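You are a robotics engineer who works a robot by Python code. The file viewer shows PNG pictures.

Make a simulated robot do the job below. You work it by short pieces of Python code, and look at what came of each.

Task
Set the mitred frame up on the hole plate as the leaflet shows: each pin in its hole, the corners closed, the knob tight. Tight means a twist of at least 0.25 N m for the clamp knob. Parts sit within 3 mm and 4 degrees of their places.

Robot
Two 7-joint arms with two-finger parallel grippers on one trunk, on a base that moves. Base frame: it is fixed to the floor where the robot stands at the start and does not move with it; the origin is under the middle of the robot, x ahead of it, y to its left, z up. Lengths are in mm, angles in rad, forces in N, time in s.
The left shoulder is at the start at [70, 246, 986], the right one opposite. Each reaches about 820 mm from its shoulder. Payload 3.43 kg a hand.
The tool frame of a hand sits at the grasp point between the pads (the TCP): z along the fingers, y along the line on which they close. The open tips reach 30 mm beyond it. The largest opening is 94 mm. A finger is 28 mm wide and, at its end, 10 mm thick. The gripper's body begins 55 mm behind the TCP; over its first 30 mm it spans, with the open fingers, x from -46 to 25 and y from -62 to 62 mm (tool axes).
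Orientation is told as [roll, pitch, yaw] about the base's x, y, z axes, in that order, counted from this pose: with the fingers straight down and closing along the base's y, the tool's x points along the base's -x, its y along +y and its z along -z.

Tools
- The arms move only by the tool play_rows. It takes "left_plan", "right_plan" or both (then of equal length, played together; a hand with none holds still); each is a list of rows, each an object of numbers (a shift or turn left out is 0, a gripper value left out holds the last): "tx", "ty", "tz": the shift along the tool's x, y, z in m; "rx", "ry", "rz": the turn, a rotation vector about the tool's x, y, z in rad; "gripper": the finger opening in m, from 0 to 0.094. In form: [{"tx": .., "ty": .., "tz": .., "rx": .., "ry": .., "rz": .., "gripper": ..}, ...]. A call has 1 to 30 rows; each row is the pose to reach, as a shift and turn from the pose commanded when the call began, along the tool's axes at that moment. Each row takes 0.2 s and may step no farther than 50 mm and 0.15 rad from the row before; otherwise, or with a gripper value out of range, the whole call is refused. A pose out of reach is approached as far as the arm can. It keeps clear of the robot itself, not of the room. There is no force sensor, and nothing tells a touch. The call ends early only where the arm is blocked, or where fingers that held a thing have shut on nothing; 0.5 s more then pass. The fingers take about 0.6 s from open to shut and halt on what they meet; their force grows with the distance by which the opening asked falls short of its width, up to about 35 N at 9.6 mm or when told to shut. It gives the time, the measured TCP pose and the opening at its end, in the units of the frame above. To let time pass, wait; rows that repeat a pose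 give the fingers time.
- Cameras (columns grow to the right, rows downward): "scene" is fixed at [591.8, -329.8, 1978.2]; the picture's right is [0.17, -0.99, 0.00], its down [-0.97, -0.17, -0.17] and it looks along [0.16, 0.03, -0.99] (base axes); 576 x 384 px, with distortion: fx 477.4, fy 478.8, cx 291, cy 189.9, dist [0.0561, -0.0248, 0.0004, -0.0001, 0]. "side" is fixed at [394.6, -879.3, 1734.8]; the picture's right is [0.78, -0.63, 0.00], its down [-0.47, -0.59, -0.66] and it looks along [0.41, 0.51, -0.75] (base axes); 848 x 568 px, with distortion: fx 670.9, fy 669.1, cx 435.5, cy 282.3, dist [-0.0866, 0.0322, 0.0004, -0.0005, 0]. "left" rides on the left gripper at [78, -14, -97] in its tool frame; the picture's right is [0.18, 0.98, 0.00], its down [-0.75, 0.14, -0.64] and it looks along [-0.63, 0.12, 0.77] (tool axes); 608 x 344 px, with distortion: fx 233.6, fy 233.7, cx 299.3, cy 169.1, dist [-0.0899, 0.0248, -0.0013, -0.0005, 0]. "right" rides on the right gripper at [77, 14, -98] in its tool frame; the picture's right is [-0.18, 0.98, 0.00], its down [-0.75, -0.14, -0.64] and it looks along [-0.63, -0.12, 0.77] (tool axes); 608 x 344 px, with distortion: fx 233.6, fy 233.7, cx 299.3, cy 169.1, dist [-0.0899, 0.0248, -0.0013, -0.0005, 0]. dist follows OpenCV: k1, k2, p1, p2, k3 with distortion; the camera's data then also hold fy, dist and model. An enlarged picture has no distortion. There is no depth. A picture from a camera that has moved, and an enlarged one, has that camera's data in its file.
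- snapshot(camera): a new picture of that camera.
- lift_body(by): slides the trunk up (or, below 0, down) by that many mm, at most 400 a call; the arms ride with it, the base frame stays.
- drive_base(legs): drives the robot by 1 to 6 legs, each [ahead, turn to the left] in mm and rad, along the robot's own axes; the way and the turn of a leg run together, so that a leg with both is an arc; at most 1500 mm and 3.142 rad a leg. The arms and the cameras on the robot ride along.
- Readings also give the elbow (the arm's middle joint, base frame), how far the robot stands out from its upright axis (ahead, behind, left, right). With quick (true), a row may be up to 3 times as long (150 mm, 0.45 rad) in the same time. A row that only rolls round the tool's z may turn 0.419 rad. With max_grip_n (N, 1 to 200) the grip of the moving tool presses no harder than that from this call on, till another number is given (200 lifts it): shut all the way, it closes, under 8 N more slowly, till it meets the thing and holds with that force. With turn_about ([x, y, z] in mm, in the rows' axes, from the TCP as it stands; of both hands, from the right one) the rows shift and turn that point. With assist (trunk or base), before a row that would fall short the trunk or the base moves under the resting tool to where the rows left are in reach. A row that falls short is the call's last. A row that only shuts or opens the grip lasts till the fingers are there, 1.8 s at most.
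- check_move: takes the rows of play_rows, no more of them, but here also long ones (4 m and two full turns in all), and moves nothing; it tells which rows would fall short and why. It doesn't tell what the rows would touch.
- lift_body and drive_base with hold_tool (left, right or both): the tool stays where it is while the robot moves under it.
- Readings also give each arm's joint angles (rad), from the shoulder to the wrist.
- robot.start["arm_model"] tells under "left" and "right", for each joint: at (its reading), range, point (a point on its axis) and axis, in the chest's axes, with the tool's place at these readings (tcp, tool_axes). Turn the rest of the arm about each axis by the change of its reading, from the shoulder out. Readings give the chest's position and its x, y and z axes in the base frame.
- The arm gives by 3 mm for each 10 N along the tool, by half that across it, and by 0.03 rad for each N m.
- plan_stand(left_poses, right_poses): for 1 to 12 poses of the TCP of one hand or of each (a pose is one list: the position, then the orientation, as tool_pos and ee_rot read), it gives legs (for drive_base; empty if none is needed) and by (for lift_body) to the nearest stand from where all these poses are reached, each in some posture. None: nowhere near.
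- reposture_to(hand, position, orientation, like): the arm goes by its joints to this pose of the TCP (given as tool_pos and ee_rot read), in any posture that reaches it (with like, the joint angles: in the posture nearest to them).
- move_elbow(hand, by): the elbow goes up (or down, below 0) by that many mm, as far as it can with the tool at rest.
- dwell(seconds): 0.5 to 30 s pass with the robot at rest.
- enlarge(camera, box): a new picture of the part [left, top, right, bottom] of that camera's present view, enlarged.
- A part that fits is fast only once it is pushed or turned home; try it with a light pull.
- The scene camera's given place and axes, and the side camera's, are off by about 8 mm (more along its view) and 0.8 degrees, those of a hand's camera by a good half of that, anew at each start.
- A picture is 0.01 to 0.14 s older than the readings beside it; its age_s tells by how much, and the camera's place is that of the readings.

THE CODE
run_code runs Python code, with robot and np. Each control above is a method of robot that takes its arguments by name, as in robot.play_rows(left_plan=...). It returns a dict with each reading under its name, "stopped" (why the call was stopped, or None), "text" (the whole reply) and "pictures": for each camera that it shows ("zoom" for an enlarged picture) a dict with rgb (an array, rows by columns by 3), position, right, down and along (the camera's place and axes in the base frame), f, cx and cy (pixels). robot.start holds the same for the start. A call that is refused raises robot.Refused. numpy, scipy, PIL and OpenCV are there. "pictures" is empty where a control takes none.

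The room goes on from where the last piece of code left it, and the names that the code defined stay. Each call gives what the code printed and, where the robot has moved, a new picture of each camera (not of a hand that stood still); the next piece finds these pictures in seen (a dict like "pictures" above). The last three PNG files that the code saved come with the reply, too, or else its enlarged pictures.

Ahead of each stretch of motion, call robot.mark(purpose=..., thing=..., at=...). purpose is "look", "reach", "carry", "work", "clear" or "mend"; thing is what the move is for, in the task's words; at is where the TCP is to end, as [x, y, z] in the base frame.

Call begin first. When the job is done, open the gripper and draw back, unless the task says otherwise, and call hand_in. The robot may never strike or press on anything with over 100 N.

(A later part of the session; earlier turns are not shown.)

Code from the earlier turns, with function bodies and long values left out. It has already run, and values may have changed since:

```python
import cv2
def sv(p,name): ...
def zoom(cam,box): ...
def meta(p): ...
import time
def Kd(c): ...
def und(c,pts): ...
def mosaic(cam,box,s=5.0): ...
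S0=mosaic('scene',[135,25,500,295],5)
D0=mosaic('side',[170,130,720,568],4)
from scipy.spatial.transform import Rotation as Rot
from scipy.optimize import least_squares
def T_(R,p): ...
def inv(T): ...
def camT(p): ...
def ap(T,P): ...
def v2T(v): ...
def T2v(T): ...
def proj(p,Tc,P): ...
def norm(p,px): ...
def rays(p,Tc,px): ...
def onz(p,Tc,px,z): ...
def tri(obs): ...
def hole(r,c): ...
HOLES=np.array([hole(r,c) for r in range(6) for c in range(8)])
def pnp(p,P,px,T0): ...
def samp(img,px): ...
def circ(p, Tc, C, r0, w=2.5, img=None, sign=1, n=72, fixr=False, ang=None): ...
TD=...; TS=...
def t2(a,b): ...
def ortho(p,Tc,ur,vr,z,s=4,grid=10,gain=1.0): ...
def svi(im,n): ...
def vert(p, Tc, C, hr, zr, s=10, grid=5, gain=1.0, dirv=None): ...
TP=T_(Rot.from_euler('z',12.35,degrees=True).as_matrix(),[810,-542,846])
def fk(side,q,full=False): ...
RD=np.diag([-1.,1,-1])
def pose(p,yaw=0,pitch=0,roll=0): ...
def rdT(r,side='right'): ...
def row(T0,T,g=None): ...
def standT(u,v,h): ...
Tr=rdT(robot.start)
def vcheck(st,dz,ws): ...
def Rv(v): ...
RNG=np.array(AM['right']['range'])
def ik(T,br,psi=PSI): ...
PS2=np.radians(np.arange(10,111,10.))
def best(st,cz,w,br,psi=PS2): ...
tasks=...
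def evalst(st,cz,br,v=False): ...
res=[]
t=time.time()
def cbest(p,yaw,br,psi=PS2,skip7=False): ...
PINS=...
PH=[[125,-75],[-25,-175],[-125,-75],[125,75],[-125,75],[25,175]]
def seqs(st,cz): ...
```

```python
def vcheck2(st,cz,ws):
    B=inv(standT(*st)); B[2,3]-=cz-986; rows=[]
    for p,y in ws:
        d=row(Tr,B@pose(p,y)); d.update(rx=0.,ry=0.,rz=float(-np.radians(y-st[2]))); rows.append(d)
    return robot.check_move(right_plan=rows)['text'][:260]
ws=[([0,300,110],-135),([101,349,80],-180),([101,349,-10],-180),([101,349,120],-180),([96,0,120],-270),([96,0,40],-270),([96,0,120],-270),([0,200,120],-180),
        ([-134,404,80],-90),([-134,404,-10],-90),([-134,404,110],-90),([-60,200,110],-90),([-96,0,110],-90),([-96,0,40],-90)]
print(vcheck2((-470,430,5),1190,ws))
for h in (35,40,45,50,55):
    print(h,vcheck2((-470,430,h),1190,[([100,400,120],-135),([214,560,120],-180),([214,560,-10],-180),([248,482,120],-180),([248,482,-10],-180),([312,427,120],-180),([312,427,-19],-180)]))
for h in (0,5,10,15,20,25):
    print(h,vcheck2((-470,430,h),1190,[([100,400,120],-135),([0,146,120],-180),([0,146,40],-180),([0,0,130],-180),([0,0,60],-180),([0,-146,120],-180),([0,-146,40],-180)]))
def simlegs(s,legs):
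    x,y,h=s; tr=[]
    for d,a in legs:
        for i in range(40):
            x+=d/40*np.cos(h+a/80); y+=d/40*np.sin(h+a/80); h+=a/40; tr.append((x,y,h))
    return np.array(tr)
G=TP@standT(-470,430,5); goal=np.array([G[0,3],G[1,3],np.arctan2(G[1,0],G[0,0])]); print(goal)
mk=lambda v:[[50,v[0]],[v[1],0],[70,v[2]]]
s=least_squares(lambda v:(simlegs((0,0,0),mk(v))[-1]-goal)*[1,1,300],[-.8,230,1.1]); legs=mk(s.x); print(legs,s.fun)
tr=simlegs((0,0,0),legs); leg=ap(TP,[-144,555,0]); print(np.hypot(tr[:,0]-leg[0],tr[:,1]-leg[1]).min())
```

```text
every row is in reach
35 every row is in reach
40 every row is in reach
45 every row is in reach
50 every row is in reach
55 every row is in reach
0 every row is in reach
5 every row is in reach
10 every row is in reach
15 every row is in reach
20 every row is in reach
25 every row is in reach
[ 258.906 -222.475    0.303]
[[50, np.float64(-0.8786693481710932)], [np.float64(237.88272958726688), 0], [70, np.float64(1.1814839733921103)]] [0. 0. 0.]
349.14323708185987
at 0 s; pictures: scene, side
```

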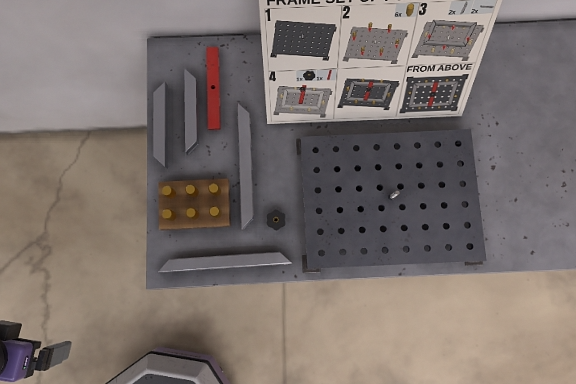

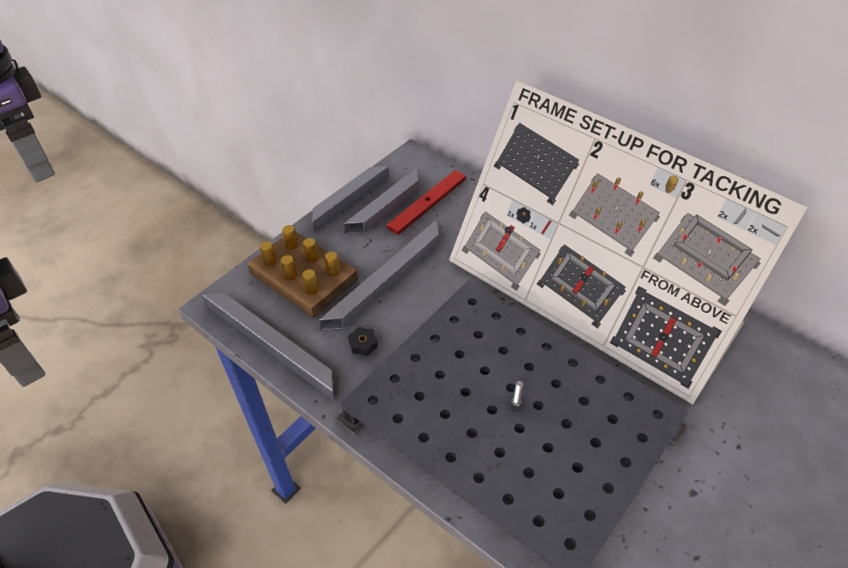

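```python
def mark(purpose,thing,p): robot.mark(purpose=purpose,thing=thing,at=[float(round(x,1)) for x in ap(TP,p)])
mark('reach','pin',PINS['B2']+[25])
r=robot.lift_body(by=200); print(r['text'])
r=robot.drive_base(legs=[[float(a),float(b)] for a,b in legs]); print(r['text'])
last=r
```

```text
time_s: 2.7
left_tool_pos: [419.4, 58.1, 1376.5]
left_ee_rot: [-0.001, 0.001, 0.0]
left_gripper_width: 93.9
left_joint angles: [2.901, 0.063, 0.712, 1.194, 0.606, -2.258, 1.457]
left_elbow: [159.9, 245.1, 1459.3]
right_tool_pos: [294.2, -205.2, 1305.5]
right_ee_rot: [0.002, -0.001, -0.001]
right_gripper_width: 94.1
right_joint angles: [2.873, 0.956, 1.168, 2.016, 1.583, 2.436, -3.005]
right_elbow: [132.2, -466.7, 1365.0]
trunk travel left (down, up): [-766.0, 74.0]
robot x, y, heading: [0.4, -0.2, -0.002]
stands out: [470.0, 272.0, 320.0, 541.0]
chest position: [0.1, 0.0, 1186.3]
chest axes: [[1.0, 0.0, 0.0002], [0.0, 1.0, 0.0], [-0.0002, 0.0, 1.0]]
time_s: 9.9
left_tool_pos: [640.4, -50.6, 1377.3]
left_ee_rot: [0.001, 0.001, 0.292]
left_gripper_width: 93.9
left_joint angles: [2.902, 0.059, 0.712, 1.19, 0.613, -2.264, 1.459]
left_elbow: [342.6, 54.4, 1458.3]
right_tool_pos: [596.6, -336.9, 1306.8]
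right_ee_rot: [0.001, -0.003, 0.288]
right_gripper_width: 94.1
right_joint angles: [2.876, 0.955, 1.168, 2.011, 1.583, 2.44, -3.009]
right_elbow: [516.5, -633.5, 1366.3]
trunk travel left (down, up): [-766.0, 74.0]
robot x, y, heading: [257.4, -226.7, 0.293]
stands out: [469.0, 272.0, 319.0, 541.0]
chest position: [255.3, -227.0, 1185.1]
chest axes: [[0.9577, 0.2879, 0.0004], [-0.2879, 0.9577, 0.0005], [-0.0002, -0.0006, 1.0]]
at 10 s; pictures: scene, right, left, side
```

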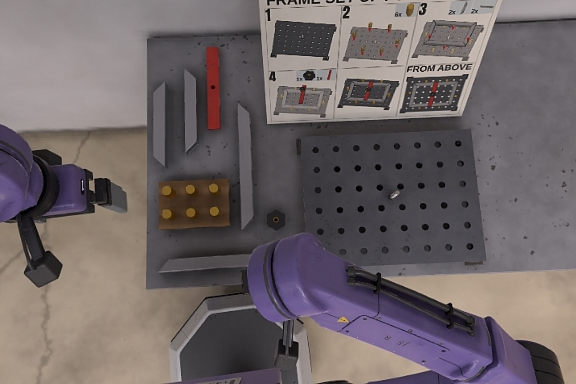

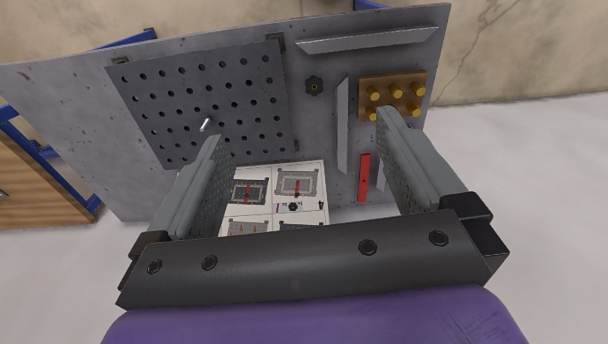

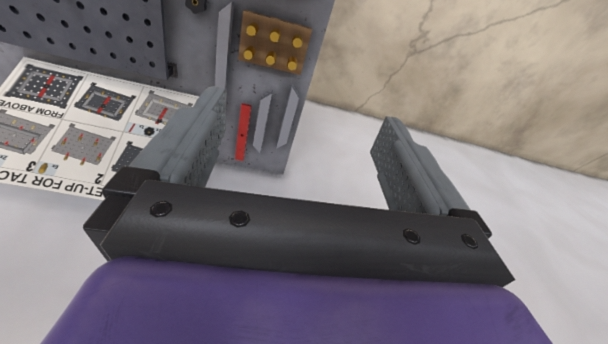

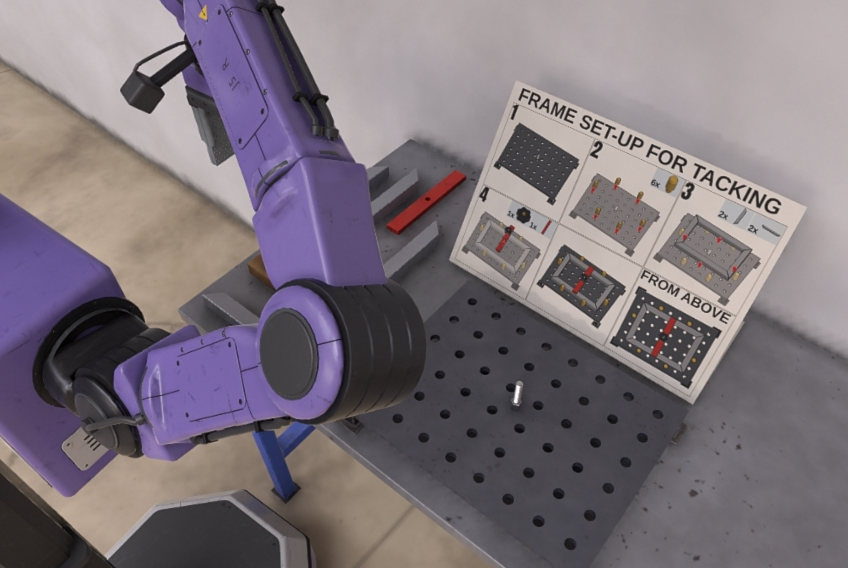

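```python
t=time.time(); H1=mosaic('right',[100,0,500,210],3); print(time.time()-t,H1['rgb'].shape)
def overlay(p,Tc,P,name=None,col=(0,255,0),im=None):
    im=p['rgb'].copy() if im is None else im
    for x,y in proj(p,Tc,np.array(P,float)):
        if abs(x)<1e4 and abs(y)<1e4: cv2.drawMarker(im,(int(round(x)),int(round(y))),col,cv2.MARKER_CROSS,9,1)
    if name: svi(im,name)
    return im
raw=seen['right']
P=np.array([hole(5,0),hole(5,7),hole(0,0),[-38.9,279.35,-21.9],PINS['B2']+[20.2],PINS['B0']+[20.2]])
px=np.array([[269,58],[123.5,80],[279.5,139],[314,87],[375,97],[420,92]])
TH,e=pnp(raw,P,px,inv(TP)@camT(raw)); print(e)
def feats(pins):
    F=[(h,8.0,1) for h in HOLES]+[(np.array(list(v)),10.5,-1) for v in pins]
    return F
PINTOP={n:v+[20.2] for n,v in PINS.items()}
EXTRA={'knob':(np.array([-38.9,279.35,-21.85]),5.1,1),'strap':(np.array([312.3,426.9,-37.8]),5.5,1)}
def allfeats(): return feats(PINTOP.values())+list(EXTRA.values())
def locate(p,Tc,F=None,v=True,w=3.0,its=3):
    F=allfeats() if F is None else F; h,wd=p['rgb'].shape[:2]
    for it in range(its):
        P=[];px=[]
        for C,r0,sg in F:
            if ap(inv(Tc),C)[2]<20: continue
            x,y=proj(p,Tc,C)
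            if not(10<x<wd-10 and 10<y<h-10): continue
            c,rr,q=circ(p,Tc,C,r0,w=min(w,r0*.5) if it==0 else 1.5,sign=sg)
            if q>0.7 and abs(rr-r0)<0.45: P.append(C); px.append(proj(p,Tc,c))
        P=np.array(P);px=np.array(px)
        Tc,e=pnp(p,P,px,Tc); ok=np.linalg.norm(e,axis=1)<max(0.8,3*np.median(np.linalg.norm(e,axis=1)))
        Tc,e=pnp(p,P[ok],px[ok],Tc)
    p['obs']=(P[ok],px[ok]); p['T']=Tc
    if v: print('located by',ok.sum(),'rms px',round(float(np.sqrt((e**2).mean())),2))
    return Tc
TH=locate(H1,TH); overlay(H1,TH,H1['obs'][0],'a.png')
W=camT(H1)@inv(TH); print(W[:3,3],Rot.from_matrix(W[:3,:3]).as_euler('xyz',degrees=True))
HE0=inv(rdT(last))@camT(H1); print(HE0)
H1['tool']=rdT(last)
```

```text
3.786214828491211 (679, 1299, 3)
[[-1.61   2.017]
 [-0.182 -0.545]
 [ 4.238  0.742]
 [ 1.546 -2.941]
 [ 0.078 -0.699]
 [-0.76   0.596]]
Traceback (most recent call last):
  File "code6", line 47, in pnp
    s=least_squares(f,np.zeros(6),loss='soft_l1',x_scale=[1,1,1,.002,.002,.002]); return T0@v2T(s.x),f(s.x).reshape(-1,2)
  File "code6", line 46, in <lambda>
    f=lambda v:(proj(p,T0@v2T(v),P)-px).ravel()
                ~~~~^^^^^^^^^^^^^^^
  File "code6", line 16, in proj
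    q=ap(inv(Tc),P); x=q[...,0]/q[...,2]; y=q[...,1]/q[...,2]
  File "code6", line 12, in ap
    def ap(T,P): P=np.asarray(P,float); return P@T[:3,:3].T+T[:3,3]
                                               ~^~~~~~~~~~~
ValueError: matmul: Input operand 1 has a mismatch in its core dimension 0, with gufunc signature (n?,k),(k,m?)->(n?,m?) (size 3 is different from 0)
at 10 s; pictures: 082_zoom.png, 083_zoom.png, 084_zoom.png
```

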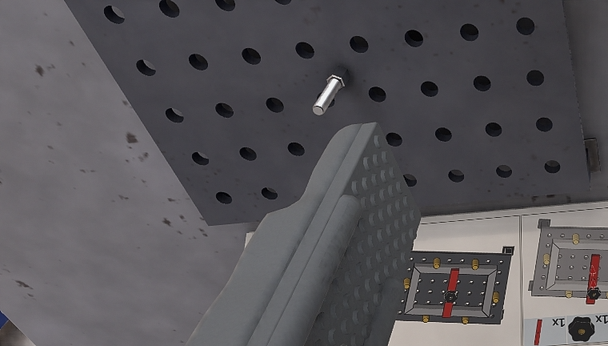

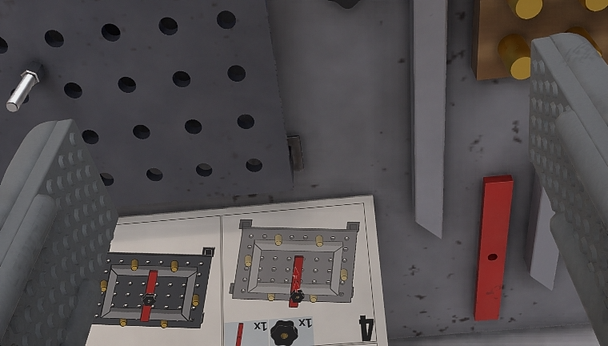

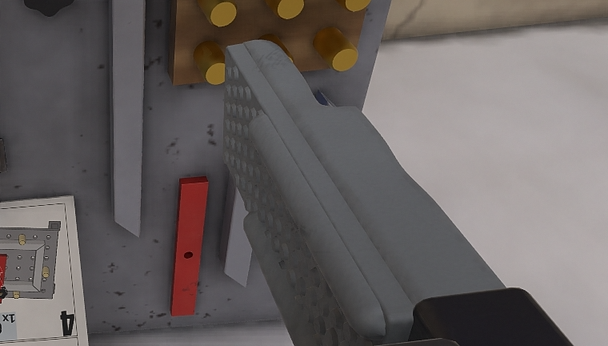

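```python
overlay(H1,inv(TP)@camT(H1),[f[0] for f in allfeats()],'a.png'); print(meta(H1).keys(), H1['f'],H1['cx'],H1['cy'])
```

```text
dict_keys(['position', 'right', 'down', 'along', 'f', 'cx', 'cy', 'age_s', 'cam', 'g']) 700.8 646.1237586328965 548.3096304814572
at 10 s; pictures: a.png
```

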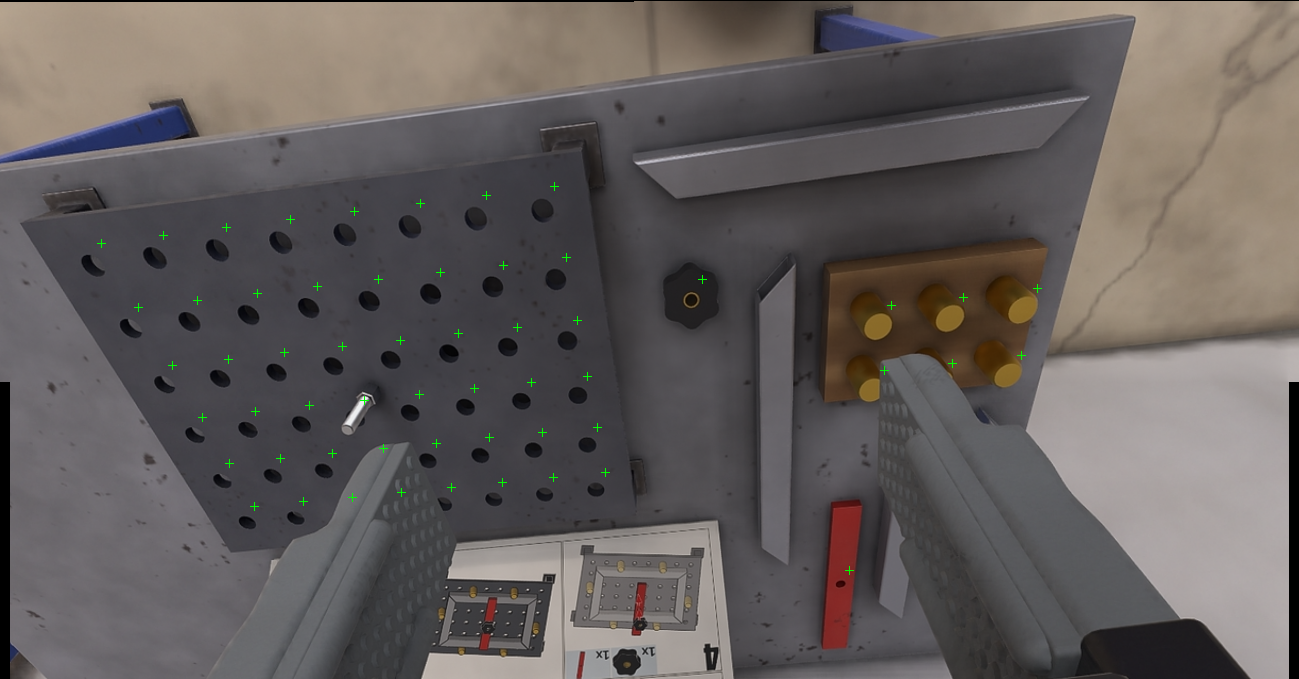

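```python
def meta(p): return {k:v for k,v in p.items() if k not in('rgb','g')}
P=np.array([hole(5,0),hole(5,7),hole(0,0),hole(0,7),[-38.9,279.35,-21.9],PINS['B2']+[20.2],PINS['B0']+[20.2]])
px=np.array([[542,210],[93,265],[596,489],[247,522],[691,300],[878,327],[1022,310]])
TH,e=pnp(H1,P,px,inv(TP)@camT(H1)); print(e)
TH=locate(H1,TH)
W=camT(H1)@inv(TH); print(W[:3,3],Rot.from_matrix(W[:3,:3]).as_euler('xyz',degrees=True))
HE0=inv(rdT(last))@camT(H1); print(HE0)
H1['tool']=rdT(last)
L1m=mosaic('left',[0,0,340,175],3); overlay(L1m,inv(TP)@camT(L1m),[f[0] for f in allfeats()],'b.png')
im=overlay(H1,TH,H1['obs'][0])
overlay(H1,HE0,[[x,y,z] for x in(-14,14) for y in (-47,47,-57,57) for z in (30,0)],'a.png',(255,0,0),im)
```

```text
[[ 0.285  0.301]
 [-0.062  0.003]
 [-0.417  0.228]
 [ 0.09  -0.072]
 [ 0.076 -0.229]
 [-0.284 -0.332]
 [ 0.217  0.09 ]]
located by 43 rms px 0.08
[ 825.212 -549.5    853.177] [-0.097 -0.209 12.354]
[[ -0.182  -0.756  -0.629  76.455]
 [  0.983  -0.141  -0.116  13.866]
 [ -0.001  -0.64    0.769 -98.616]
 [  0.      0.      0.      1.   ]]
at 10 s; pictures: b.png, a.png
```

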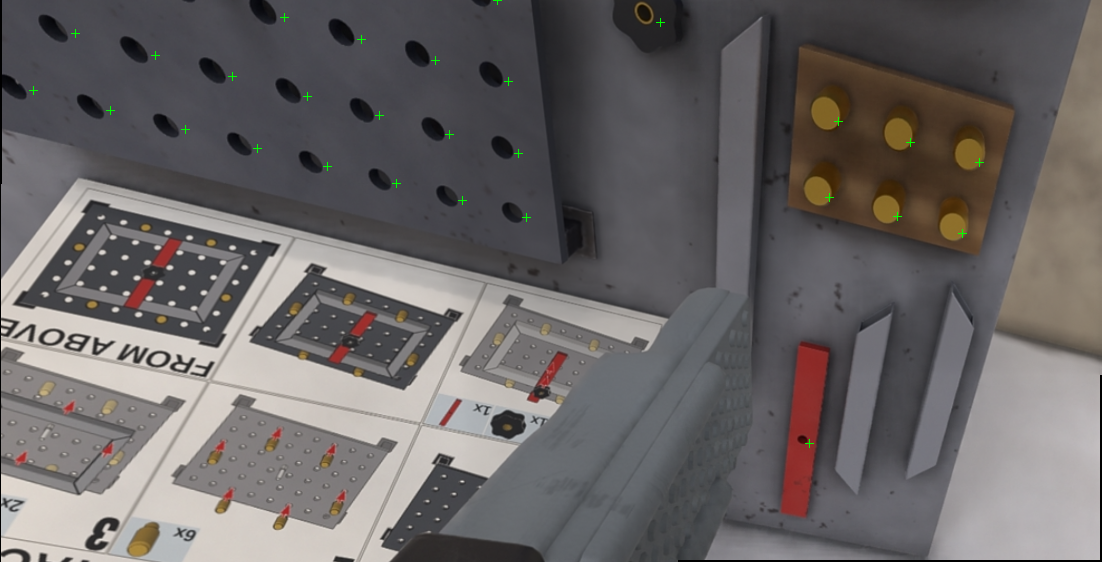

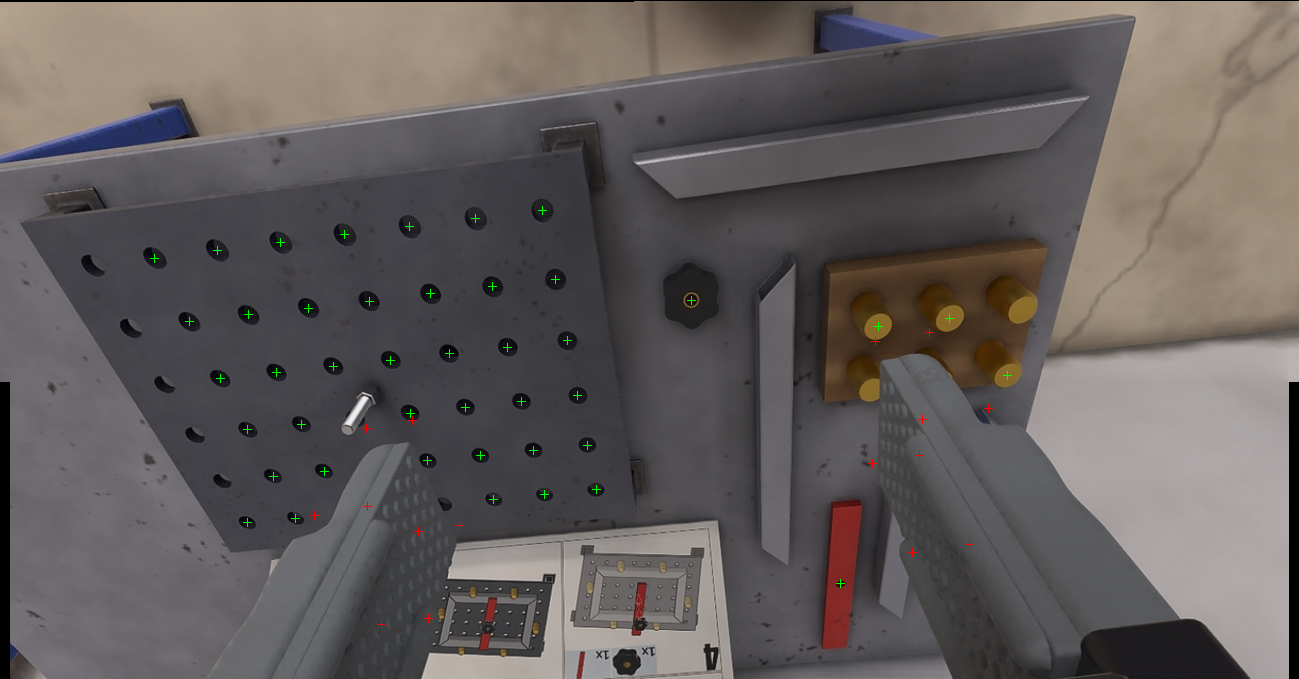

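```python
P=np.array([hole(0,0),hole(0,6),hole(2,0),[-38.9,279.35,-21.9],PINS['B2']+[20.2],PINS['B0']+[20.2],[312.3,426.9,-37.8]])
px=np.array([[512,212],[90,106],[491,74],[644,13],[825,113],[969,154],[802,439]])
TL,e=pnp(L1m,P,px,inv(TP)@camT(L1m)); print(abs(e).max())
TL=locate(L1m,TL); WL=camT(L1m)@inv(TL); print(WL[:3,3],Rot.from_matrix(WL[:3,:3]).as_euler('xyz',degrees=True))
def level(p,Tc):
    W=camT(p)@inv(Tc); R=Rot.from_euler('z',Rot.from_matrix(W[:3,:3]).as_euler('xyz')[2]).as_matrix()
    return T_(R,camT(p)[:3,3]-R@Tc[:3,3])
print(level(H1,TH)[:3,3],level(L1m,TL)[:3,3],level(S0,TS)[:3,3],level(D0,TD)[:3,3])
print(ap(level(H1,TH),PINTOP['B2']),ap(level(L1m,TL),PINTOP['B2']))
```

```text
0.4899476411158048
located by 26 rms px 0.06
[ 810.267 -551.482  851.347] [-0.091  0.333 12.633]
[ 823.042 -549.021  851.803] [ 813.587 -549.717  851.326] [ 814.833 -548.913  843.155] [ 816.015 -550.41   855.087]
[ 715.947 -140.218  872.003] [ 704.504 -141.44   871.526]
at 10 s; pictures: none, as the robot has not moved
```

```python
TP=T_(Rot.from_euler('z',12.43,degrees=True).as_matrix(),[817.5,-549.5,851])
Tcmd=rdT(last); Tcmd[:3,:3]=pose([0,0,0],np.degrees(0.29))[:3,:3]
LOG=[]
def cur(): return inv(TP)@Tcmd
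def meas(): return inv(TP)@rdT(last)
def ypr(T): return Rot.from_matrix(T[:3,:3]@RD).as_euler('xyz',degrees=True)
def rounded(P,rad):
    P=[np.array(p,float) for p in P]; out=[P[0]]
    rad=list(rad) if np.iterable(rad) else [rad]*len(P)
    for i in range(1,len(P)-1):
        a=P[i-1]-P[i]; b=P[i+1]-P[i]; la,lb=np.linalg.norm(a),np.linalg.norm(b)
        A=P[i]+a/la*min(rad[i-1],la*(1 if i==1 else .5)); B=P[i]+b/lb*min(rad[i-1],lb*(1 if i==len(P)-2 else .5))
        for t in np.linspace(0,1,20): out.append((1-t)**2*A+2*t*(1-t)*P[i]+t*t*B)
    out.append(P[-1]); out=np.array(out); s=np.r_[0,np.cumsum(np.linalg.norm(np.diff(out,axis=0),axis=1)+1e-9)]
    return out,s
def path(goal,via=(),step=40,acc=10,rad=30,turn=(0,0),nmin=1,start=None,acc_end=None):
    T0=cur() if start is None else start
    pts,s=rounded([T0[:3,3],*via,goal[:3,3]],rad); L=s[-1]
    rv=Rot.from_matrix(T0[:3,:3].T@goal[:3,:3]).as_rotvec(); an=np.linalg.norm(rv)
    ss=np.linspace(0,L,600); fr=((ss-turn[0])/max(L-turn[0]-turn[1],1e-9)).clip(0,1)
    vm=np.minimum(step,0.135/np.maximum(an*np.gradient(fr,ss),1e-9)); ds=ss[1]
    v=vm.copy(); v[0]=v[-1]=min(0.5,vm.min())
    for i in range(1,600): v[i]=min(v[i],np.sqrt(v[i-1]**2+2*acc*ds))
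    for i in range(598,-1,-1): v[i]=min(v[i],np.sqrt(v[i+1]**2+2*(acc_end or acc)*ds))
    tt=np.r_[0,np.cumsum(2*ds/(v[1:]+v[:-1]))]; n=max(nmin,int(np.ceil(tt[-1])))
    si=np.interp(np.arange(1,n+1)/n*tt[-1],tt,ss)
    return [T_(T0[:3,:3]@Rv(rv*np.interp(x,ss,fr)),[np.interp(x,s,pts[:,j]) for j in range(3)]) for x in si]
def play(Ts,g=None,v=True,**kw):
    global Tcmd,last
    gs=list(g) if np.iterable(g) else [g]*len(Ts)
    for i in range(0,len(Ts),30):
        rows=[row(Tcmd,TP@T,gg) for T,gg in zip(Ts[i:i+30],gs[i:i+30])]
        last=robot.play_rows(right_plan=rows,**kw); Tcmd=TP@Ts[i:i+30][-1]
        LOG.append((Tcmd.copy(),rdT(last),last['right_gripper_width']))
        if last['stopped']:
            print(last['text']); raise RuntimeError('stopped: '+str(last['stopped']))
    if v: status()
def status():
    m=meas(); print('t',last['time_s'],'cmd',cur()[:3,3].round(1),'meas',m[:3,3].round(1),ypr(m).round(2),'w',last['right_gripper_width'],'q',np.round(last['right_joint angles'],2),'cz',last['chest position'][2])
Ts=path(pose(PINS['B2']+[85],-135),via=[PINS['B2']+[170]],rad=85,turn=(0,15)); print(len(Ts))
print(robot.check_move(right_plan=[row(Tcmd,TP@T) for T in Ts])['text'])
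mark('reach','pin',PINS['B2']+[25])
play(Ts,g=[None]*8+[46]*(len(Ts)-8)); print(last['text'])
```

```text
21
every row is in reach
t 14.7 cmd [-17.1 422.3  85. ] meas [-16.2 424.3  84.7] [  -0.11   -0.29 -134.99] w 45.7 q [1.82 0.42 1.14 1.77 1.33 1.44 0.15] cz 1184.6
time_s: 14.7
left_tool_pos: [642.0, -49.0, 1376.8]
left_ee_rot: [0.001, 0.001, 0.292]
left_gripper_width: 93.9
left_joint angles: [2.902, 0.059, 0.712, 1.187, 0.614, -2.267, 1.461]
left_elbow: [337.8, 56.6, 1462.1]
right_tool_pos: [710.3, -138.6, 935.7]
right_ee_rot: [-0.002, -0.005, -2.139]
right_gripper_width: 45.7
right_joint angles: [1.815, 0.419, 1.14, 1.77, 1.33, 1.435, 0.148]
right_elbow: [679.8, -453.0, 1239.6]
right joints allow a turn about the tool's z of: [4.014, -3.142]
trunk travel left (down, up): [-766.0, 74.0]
robot x, y, heading: [257.4, -226.7, 0.293]
stands out: [555.0, 272.0, 319.0, 410.0]
chest position: [256.0, -224.4, 1184.6]
chest axes: [[0.9578, 0.2875, -0.0002], [-0.2875, 0.9578, 0.0], [0.0002, 0.0, 1.0]]
at 15 s; pictures: scene, right, side
```

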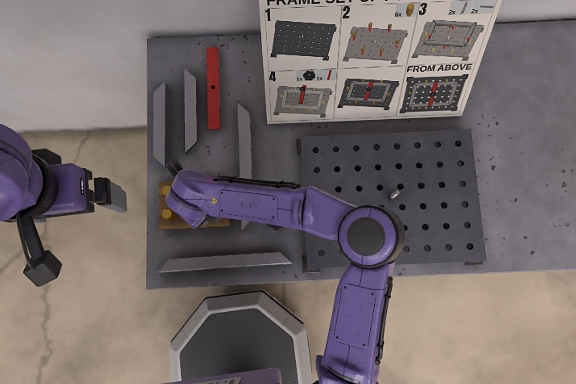

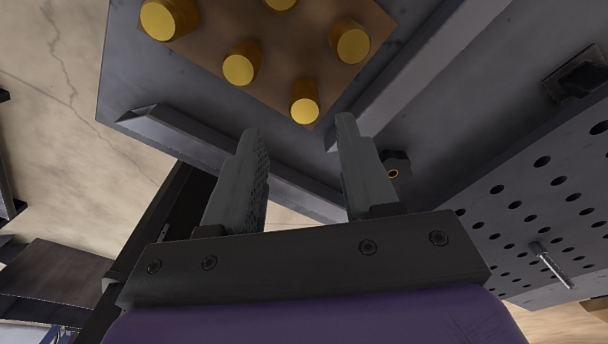

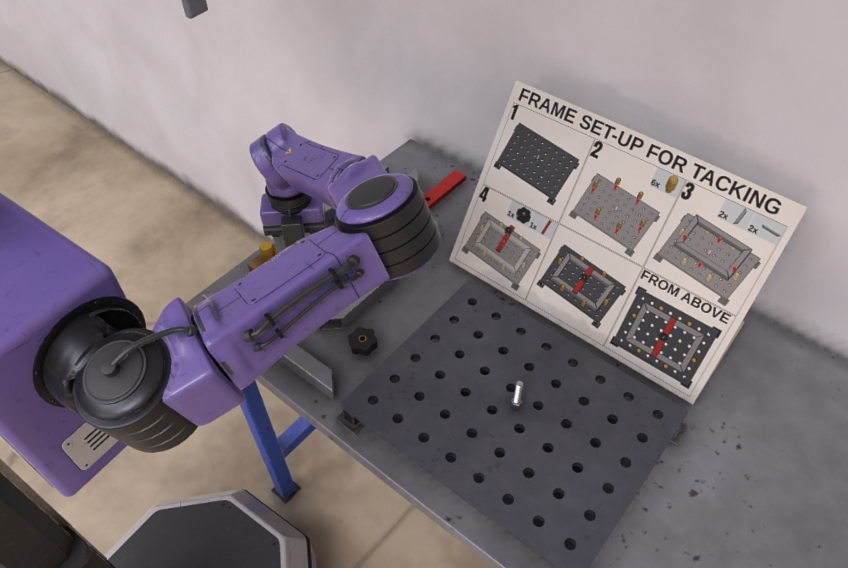

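```python
t=time.time(); H2=mosaic('right',[0,0,608,300],2.5); print(time.time()-t); H2['tool']=rdT(last)
raw=seen['right']
P=np.array([PINTOP['B2'],PINTOP['B1'],PINTOP['B0'],PINTOP['A2'],EXTRA['knob'][0],[0,0,67.2]])
px=np.array([[305,111],[238,70],[157,22],[353,47],[393,173],[571,287]])
T2,e=pnp(raw,P,px,inv(TP)@camT(raw)); print(e)
T2=locate(H2,T2)
print(inv(H2['tool'])@camT(H2)); print(level(H2,T2)[:3,3])
HE0=inv(H2['tool'])@camT(H2)
HS=[H1,H2]
def handeye(HS,v=True):
    def mk(x): return T_(Rv([0,0,x[3]]),x[:3]),T_(Rv(x[7:10])@HE0[:3,:3],HE0[:3,3]+x[4:7])
    def f(x):
        tp,he=mk(x); o=[]
        for h in HS:
            d=T2v(inv(h['tool'])@tp@h['T']@inv(he)); o+=list(d[:3]/0.6)+list(d[3:]/0.0015)
        return np.r_[o,x[4:7]/4,x[7:10]/0.008]
    s=least_squares(f,np.r_[TP[:3,3],0.217,np.zeros(6)]); 
    if v: print(s.x[:7],np.degrees(s.x[[3,7,8,9]])); print(f(s.x)[:-6].reshape(-1,6)[-4:])
    return mk(s.x)
TPn,HE=handeye(HS)
Tt=T2@inv(HE); print('tool in plate',Tt[:3,3],ypr(Tt))
im=overlay(H2,T2,H2['obs'][0]); im=(im*1.5).clip(0,255).astype(np.uint8)
overlay(H2,HE,[[x,y,z] for x in(-14,14) for y in (-22.9,22.9,-32.9,32.9) for z in (30,0)],'a.png',(255,0,0),im)
overlay(H1,HE,[[x,y,z] for x in(-14,14) for y in (-47,47,-57,57) for z in (30,0)],'b.png',(255,0,0));
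```

```text
6.397245168685913
[[-0.411  0.233]
 [-0.08   0.403]
 [ 0.181 -0.11 ]
 [ 0.485 -0.292]
 [-0.581 -0.368]
 [ 0.119  0.06 ]]
located by 20 rms px 0.08
[[ -0.187  -0.754  -0.629  77.981]
 [  0.982  -0.143  -0.12   15.309]
 [  0.     -0.641   0.768 -99.222]
 [  0.      0.      0.      1.   ]]
[ 820.792 -550.202  852.297]
[ 820.16  -549.664  852.357    0.212    0.581   -0.34    -0.003] [12.174 -0.174  0.201  0.013]
[[ 0.01  -0.01   0.193 -0.294  0.507 -1.008]
 [ 0.013 -0.002 -0.193  0.219 -0.43   1.01 ]]
tool in plate [-20.696 424.994  83.459] [  -0.133   -0.324 -134.817]
at 15 s; pictures: a.png, b.png
```

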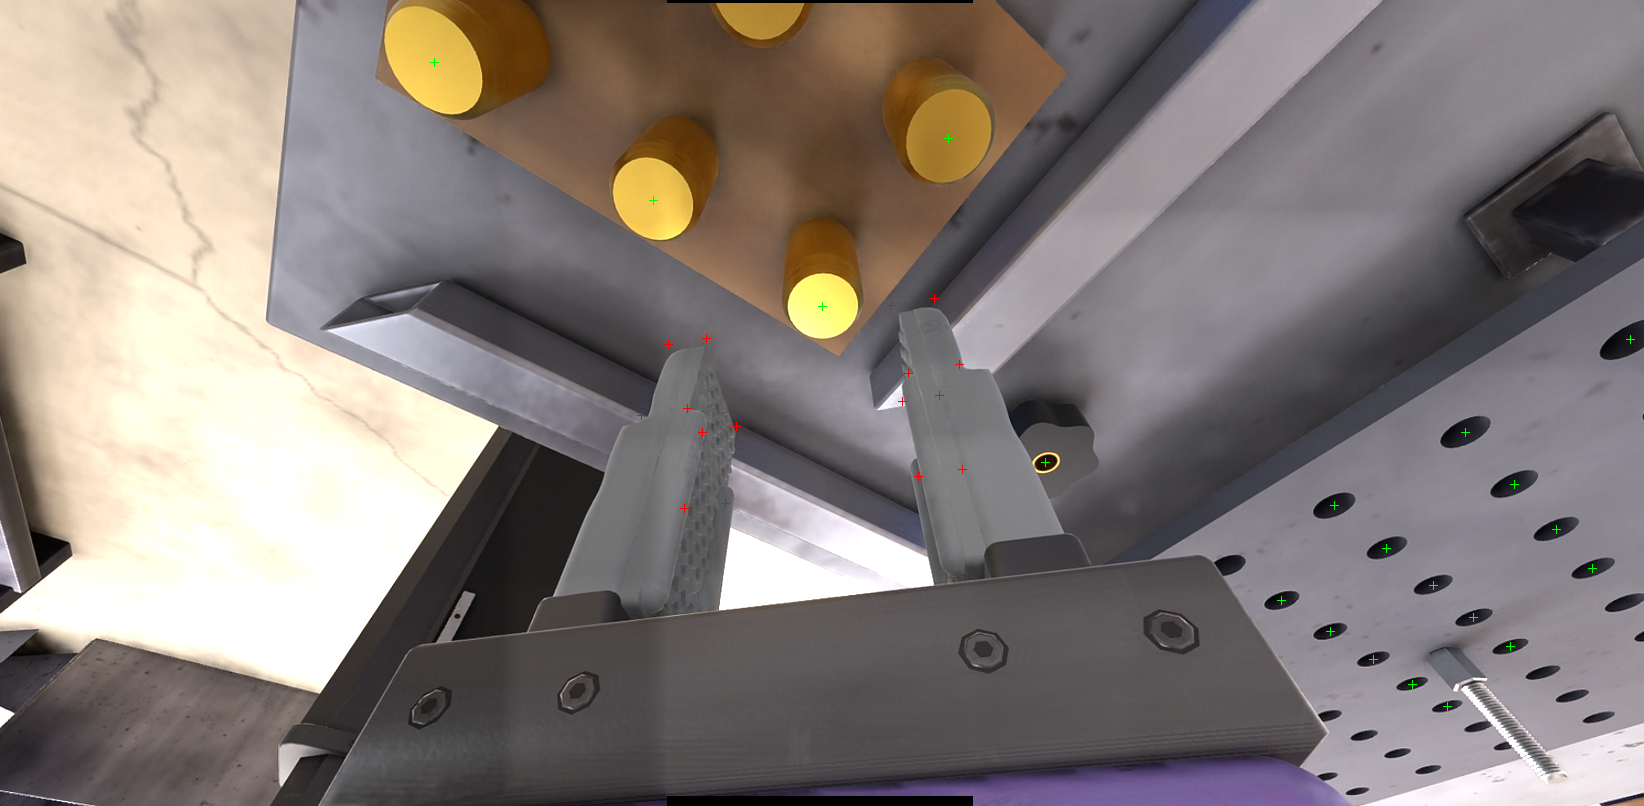

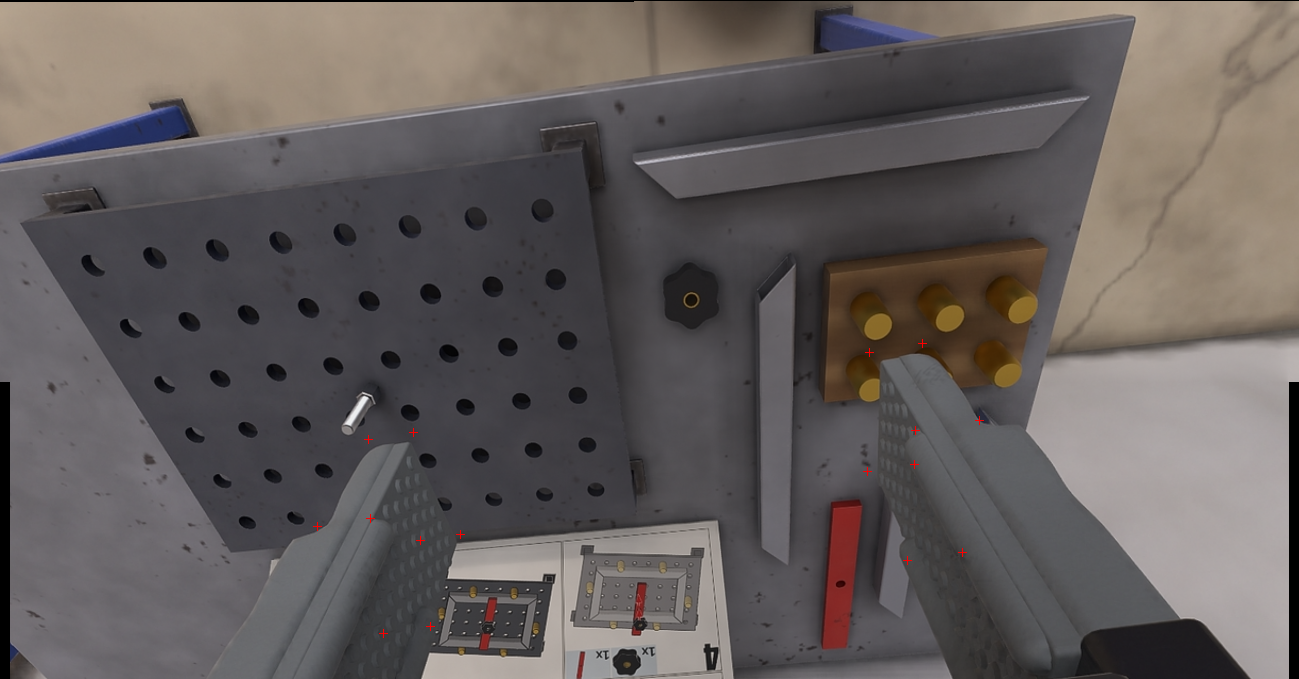

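```python
ob=[(H1,-47.05,(409,443)),(H1,47.05,(881,361)),(H2,-22.85,(706,346)),(H2,22.85,(899,312))]
f=lambda x:np.concatenate([proj(h,HE,[x[0],x[1]+y+np.sign(y)*x[3],x[2]])-p for h,y,p in ob])
s=least_squares(f,[14,0,30,0]); print(s.x,s.fun)
# the four screws on the rail, symmetric about the middle
sp_=np.array([[430,707],[578,692],[983,650],[1171,631]])
f=lambda x:(proj(H2,HE,np.array([[25,x[0]+y,x[1]] for y in(-x[2],-x[3],x[3],x[2])]))-sp_).ravel()
s=least_squares(f,[0,-60,45,25]); print(s.x,s.fun)
```

```text
[13.738  0.791 26.084  0.55 ] [ 0.183 -0.674  0.19  -0.375 -0.289  0.331 -0.163  0.903]
[  1.019 -67.749  38.459  21.106] [-0.119  0.327  0.142 -0.015  0.13   0.08  -0.149 -0.345]
at 15 s; pictures: none, as the robot has not moved
```

```python
TP=TPn; HE=T_(np.eye(3),[-0.4,-0.8,0])@HE
Tcmd=TP@T2@inv(HE); print(cur()[:3,3])
RDOFF=inv(rdT(last))@Tcmd
def look(box=(0,0,608,300),s=2.5,sync=True,F=None,guess=None):
    global Tcmd,H,Tt
    H=mosaic('right',list(box),s); H['tool']=rdT(last); H['cmd']=Tcmd.copy()
    Tc=locate(H,(meas() if guess is None else guess)@HE,F,w=4,its=4); HS.append({k:v for k,v in H.items() if k not in('rgb','g')}); Tt=Tc@inv(HE)
    print('tool',Tt[:3,3].round(2),ypr(Tt).round(2),'off cmd',(Tt[:3,3]-cur()[:3,3]).round(2),'off reading',(Tt[:3,3]-meas()[:3,3]).round(2))
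    if sync: Tcmd=TP@Tt
    return H
play(path(pose(PINS['B2']+[17],-135),via=[PINS['B2']+[62]],rad=10,step=18,acc=6))
look(sync=False,guess=cur()); overlay(H,H['T'],H['obs'][0],'a.png');
```

```text
[-19.847 424.714  83.455]
t 16.5 cmd [-17.1 422.2  17. ] meas [-19.4 422.   17. ] [  -0.11    0.46 -134.84] w 45.7 q [1.69 0.39 1.08 1.71 1.25 1.31 0.21] cz 1184.6
located by 9 rms px 0.05
tool [-17.42 421.97  17.08] [  -0.12    0.33 -134.76] off cmd [-0.27 -0.28  0.08] off reading [ 1.97 -0.08  0.03]
at 16 s; pictures: scene, right, side, a.png
```

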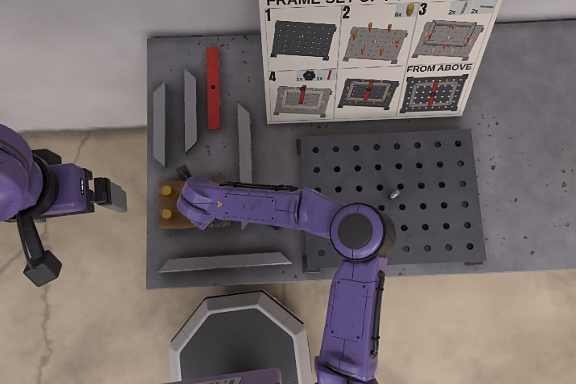

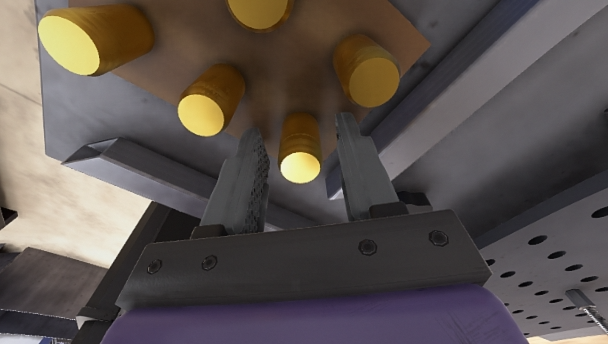

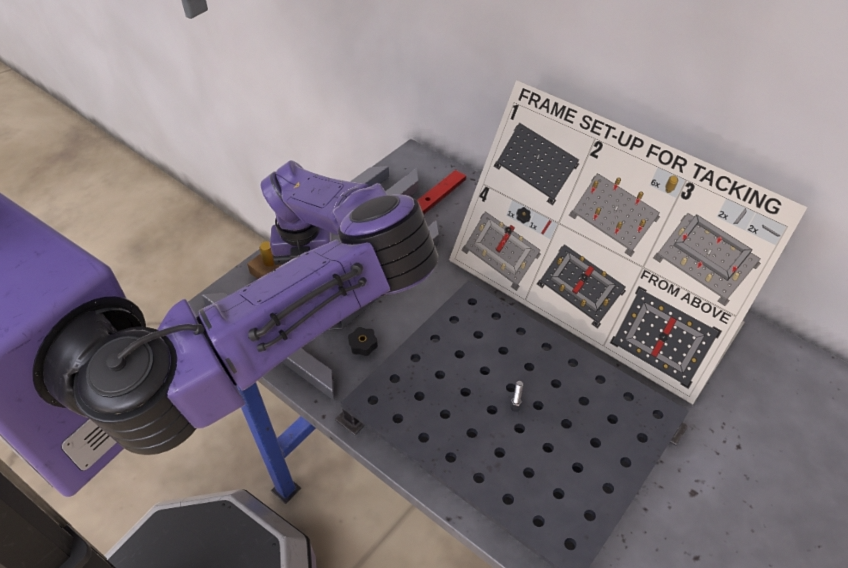

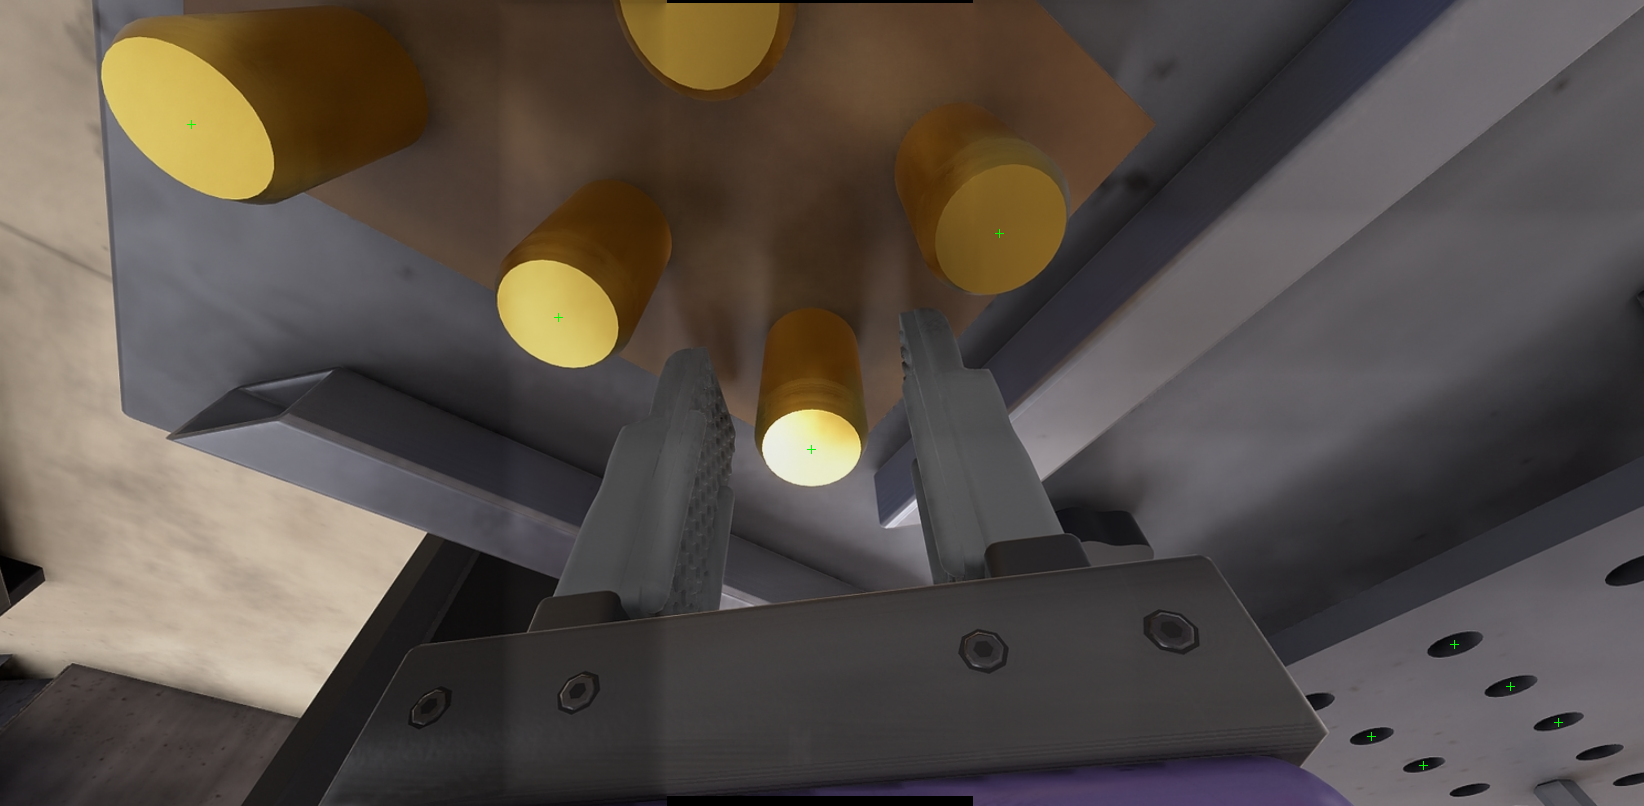

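```python
def sync(gp=1.0,gr=0.5):
    global Tcmd
    c=cur(); rv=Rot.from_matrix(c[:3,:3].T@Tt[:3,:3]).as_rotvec()
    Tcmd=TP@T_(c[:3,:3]@Rv(rv*gr),c[:3,3]+gp*(Tt[:3,3]-c[:3,3]))
sync(1,0.6)
def grip(w,**kw): play([cur()],g=w,**kw)
grip(0,max_grip_n=25)
def pin_in_hand(p=None,z0=-3.1):
    p=H if p is None else p
    # top circle of the held pin, in tool axes
    c,r,q=circ(p,HE,[0,0,z0],10.5,sign=-1,w=3)
    c2=HE[:3,3]+(c-HE[:3,3])*10.5/r
    print('pin top in tool',c.round(2),'r',round(r,3),'q',round(q,2),'by size',c2.round(2)); return c
pin_in_hand()
z=zoom('right',[200,90,400,204]); pin_in_hand(z)
assert 20<last['right_gripper_width']<27
mark('carry','pin',PH[0]+[39])
c=cur()[:3,3]
play(path(pose(PH[0]+[74],-135),via=[[c[0],c[1],112],PH[0]+[112]],rad=[55,35],step=42,acc=7))
look(sync=False); pin_in_hand(); overlay(H,H['T'],H['obs'][0],'a.png');
```

```text
t 17.8 cmd [-17.4 422.   17.1] meas [-18.9 422.   17. ] [  -0.11    0.46 -134.84] w 24.7 q [1.69 0.39 1.08 1.71 1.25 1.31 0.21] cz 1184.6
pin top in tool [ 0.36  0.   -3.1 ] r 10.527 q 1.0 by size [ 0.56  0.04 -3.34]
pin top in tool [ 0.03 -0.15 -3.1 ] r 10.555 q 0.76 by size [ 0.43 -0.07 -3.6 ]
t 22.4 cmd [125. -75.  74.] meas [123.5 -75.4  75.9] [  -0.11    0.17 -135.07] w 24.7 q [ 1.8   0.97  0.87  0.9   1.57  1.5  -1.32] cz 1184.6
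located by 23 rms px 0.06
tool [124.02 -75.18  75.99] [   0.01    0.17 -135.2 ] off cmd [-0.98 -0.18  1.99] off reading [0.49 0.2  0.05]
pin top in tool [ 0.06 -0.18 -3.1 ] r 10.535 q 0.76 by size [ 0.32 -0.13 -3.42]
at 22 s; pictures: scene, right, side, a.png
```

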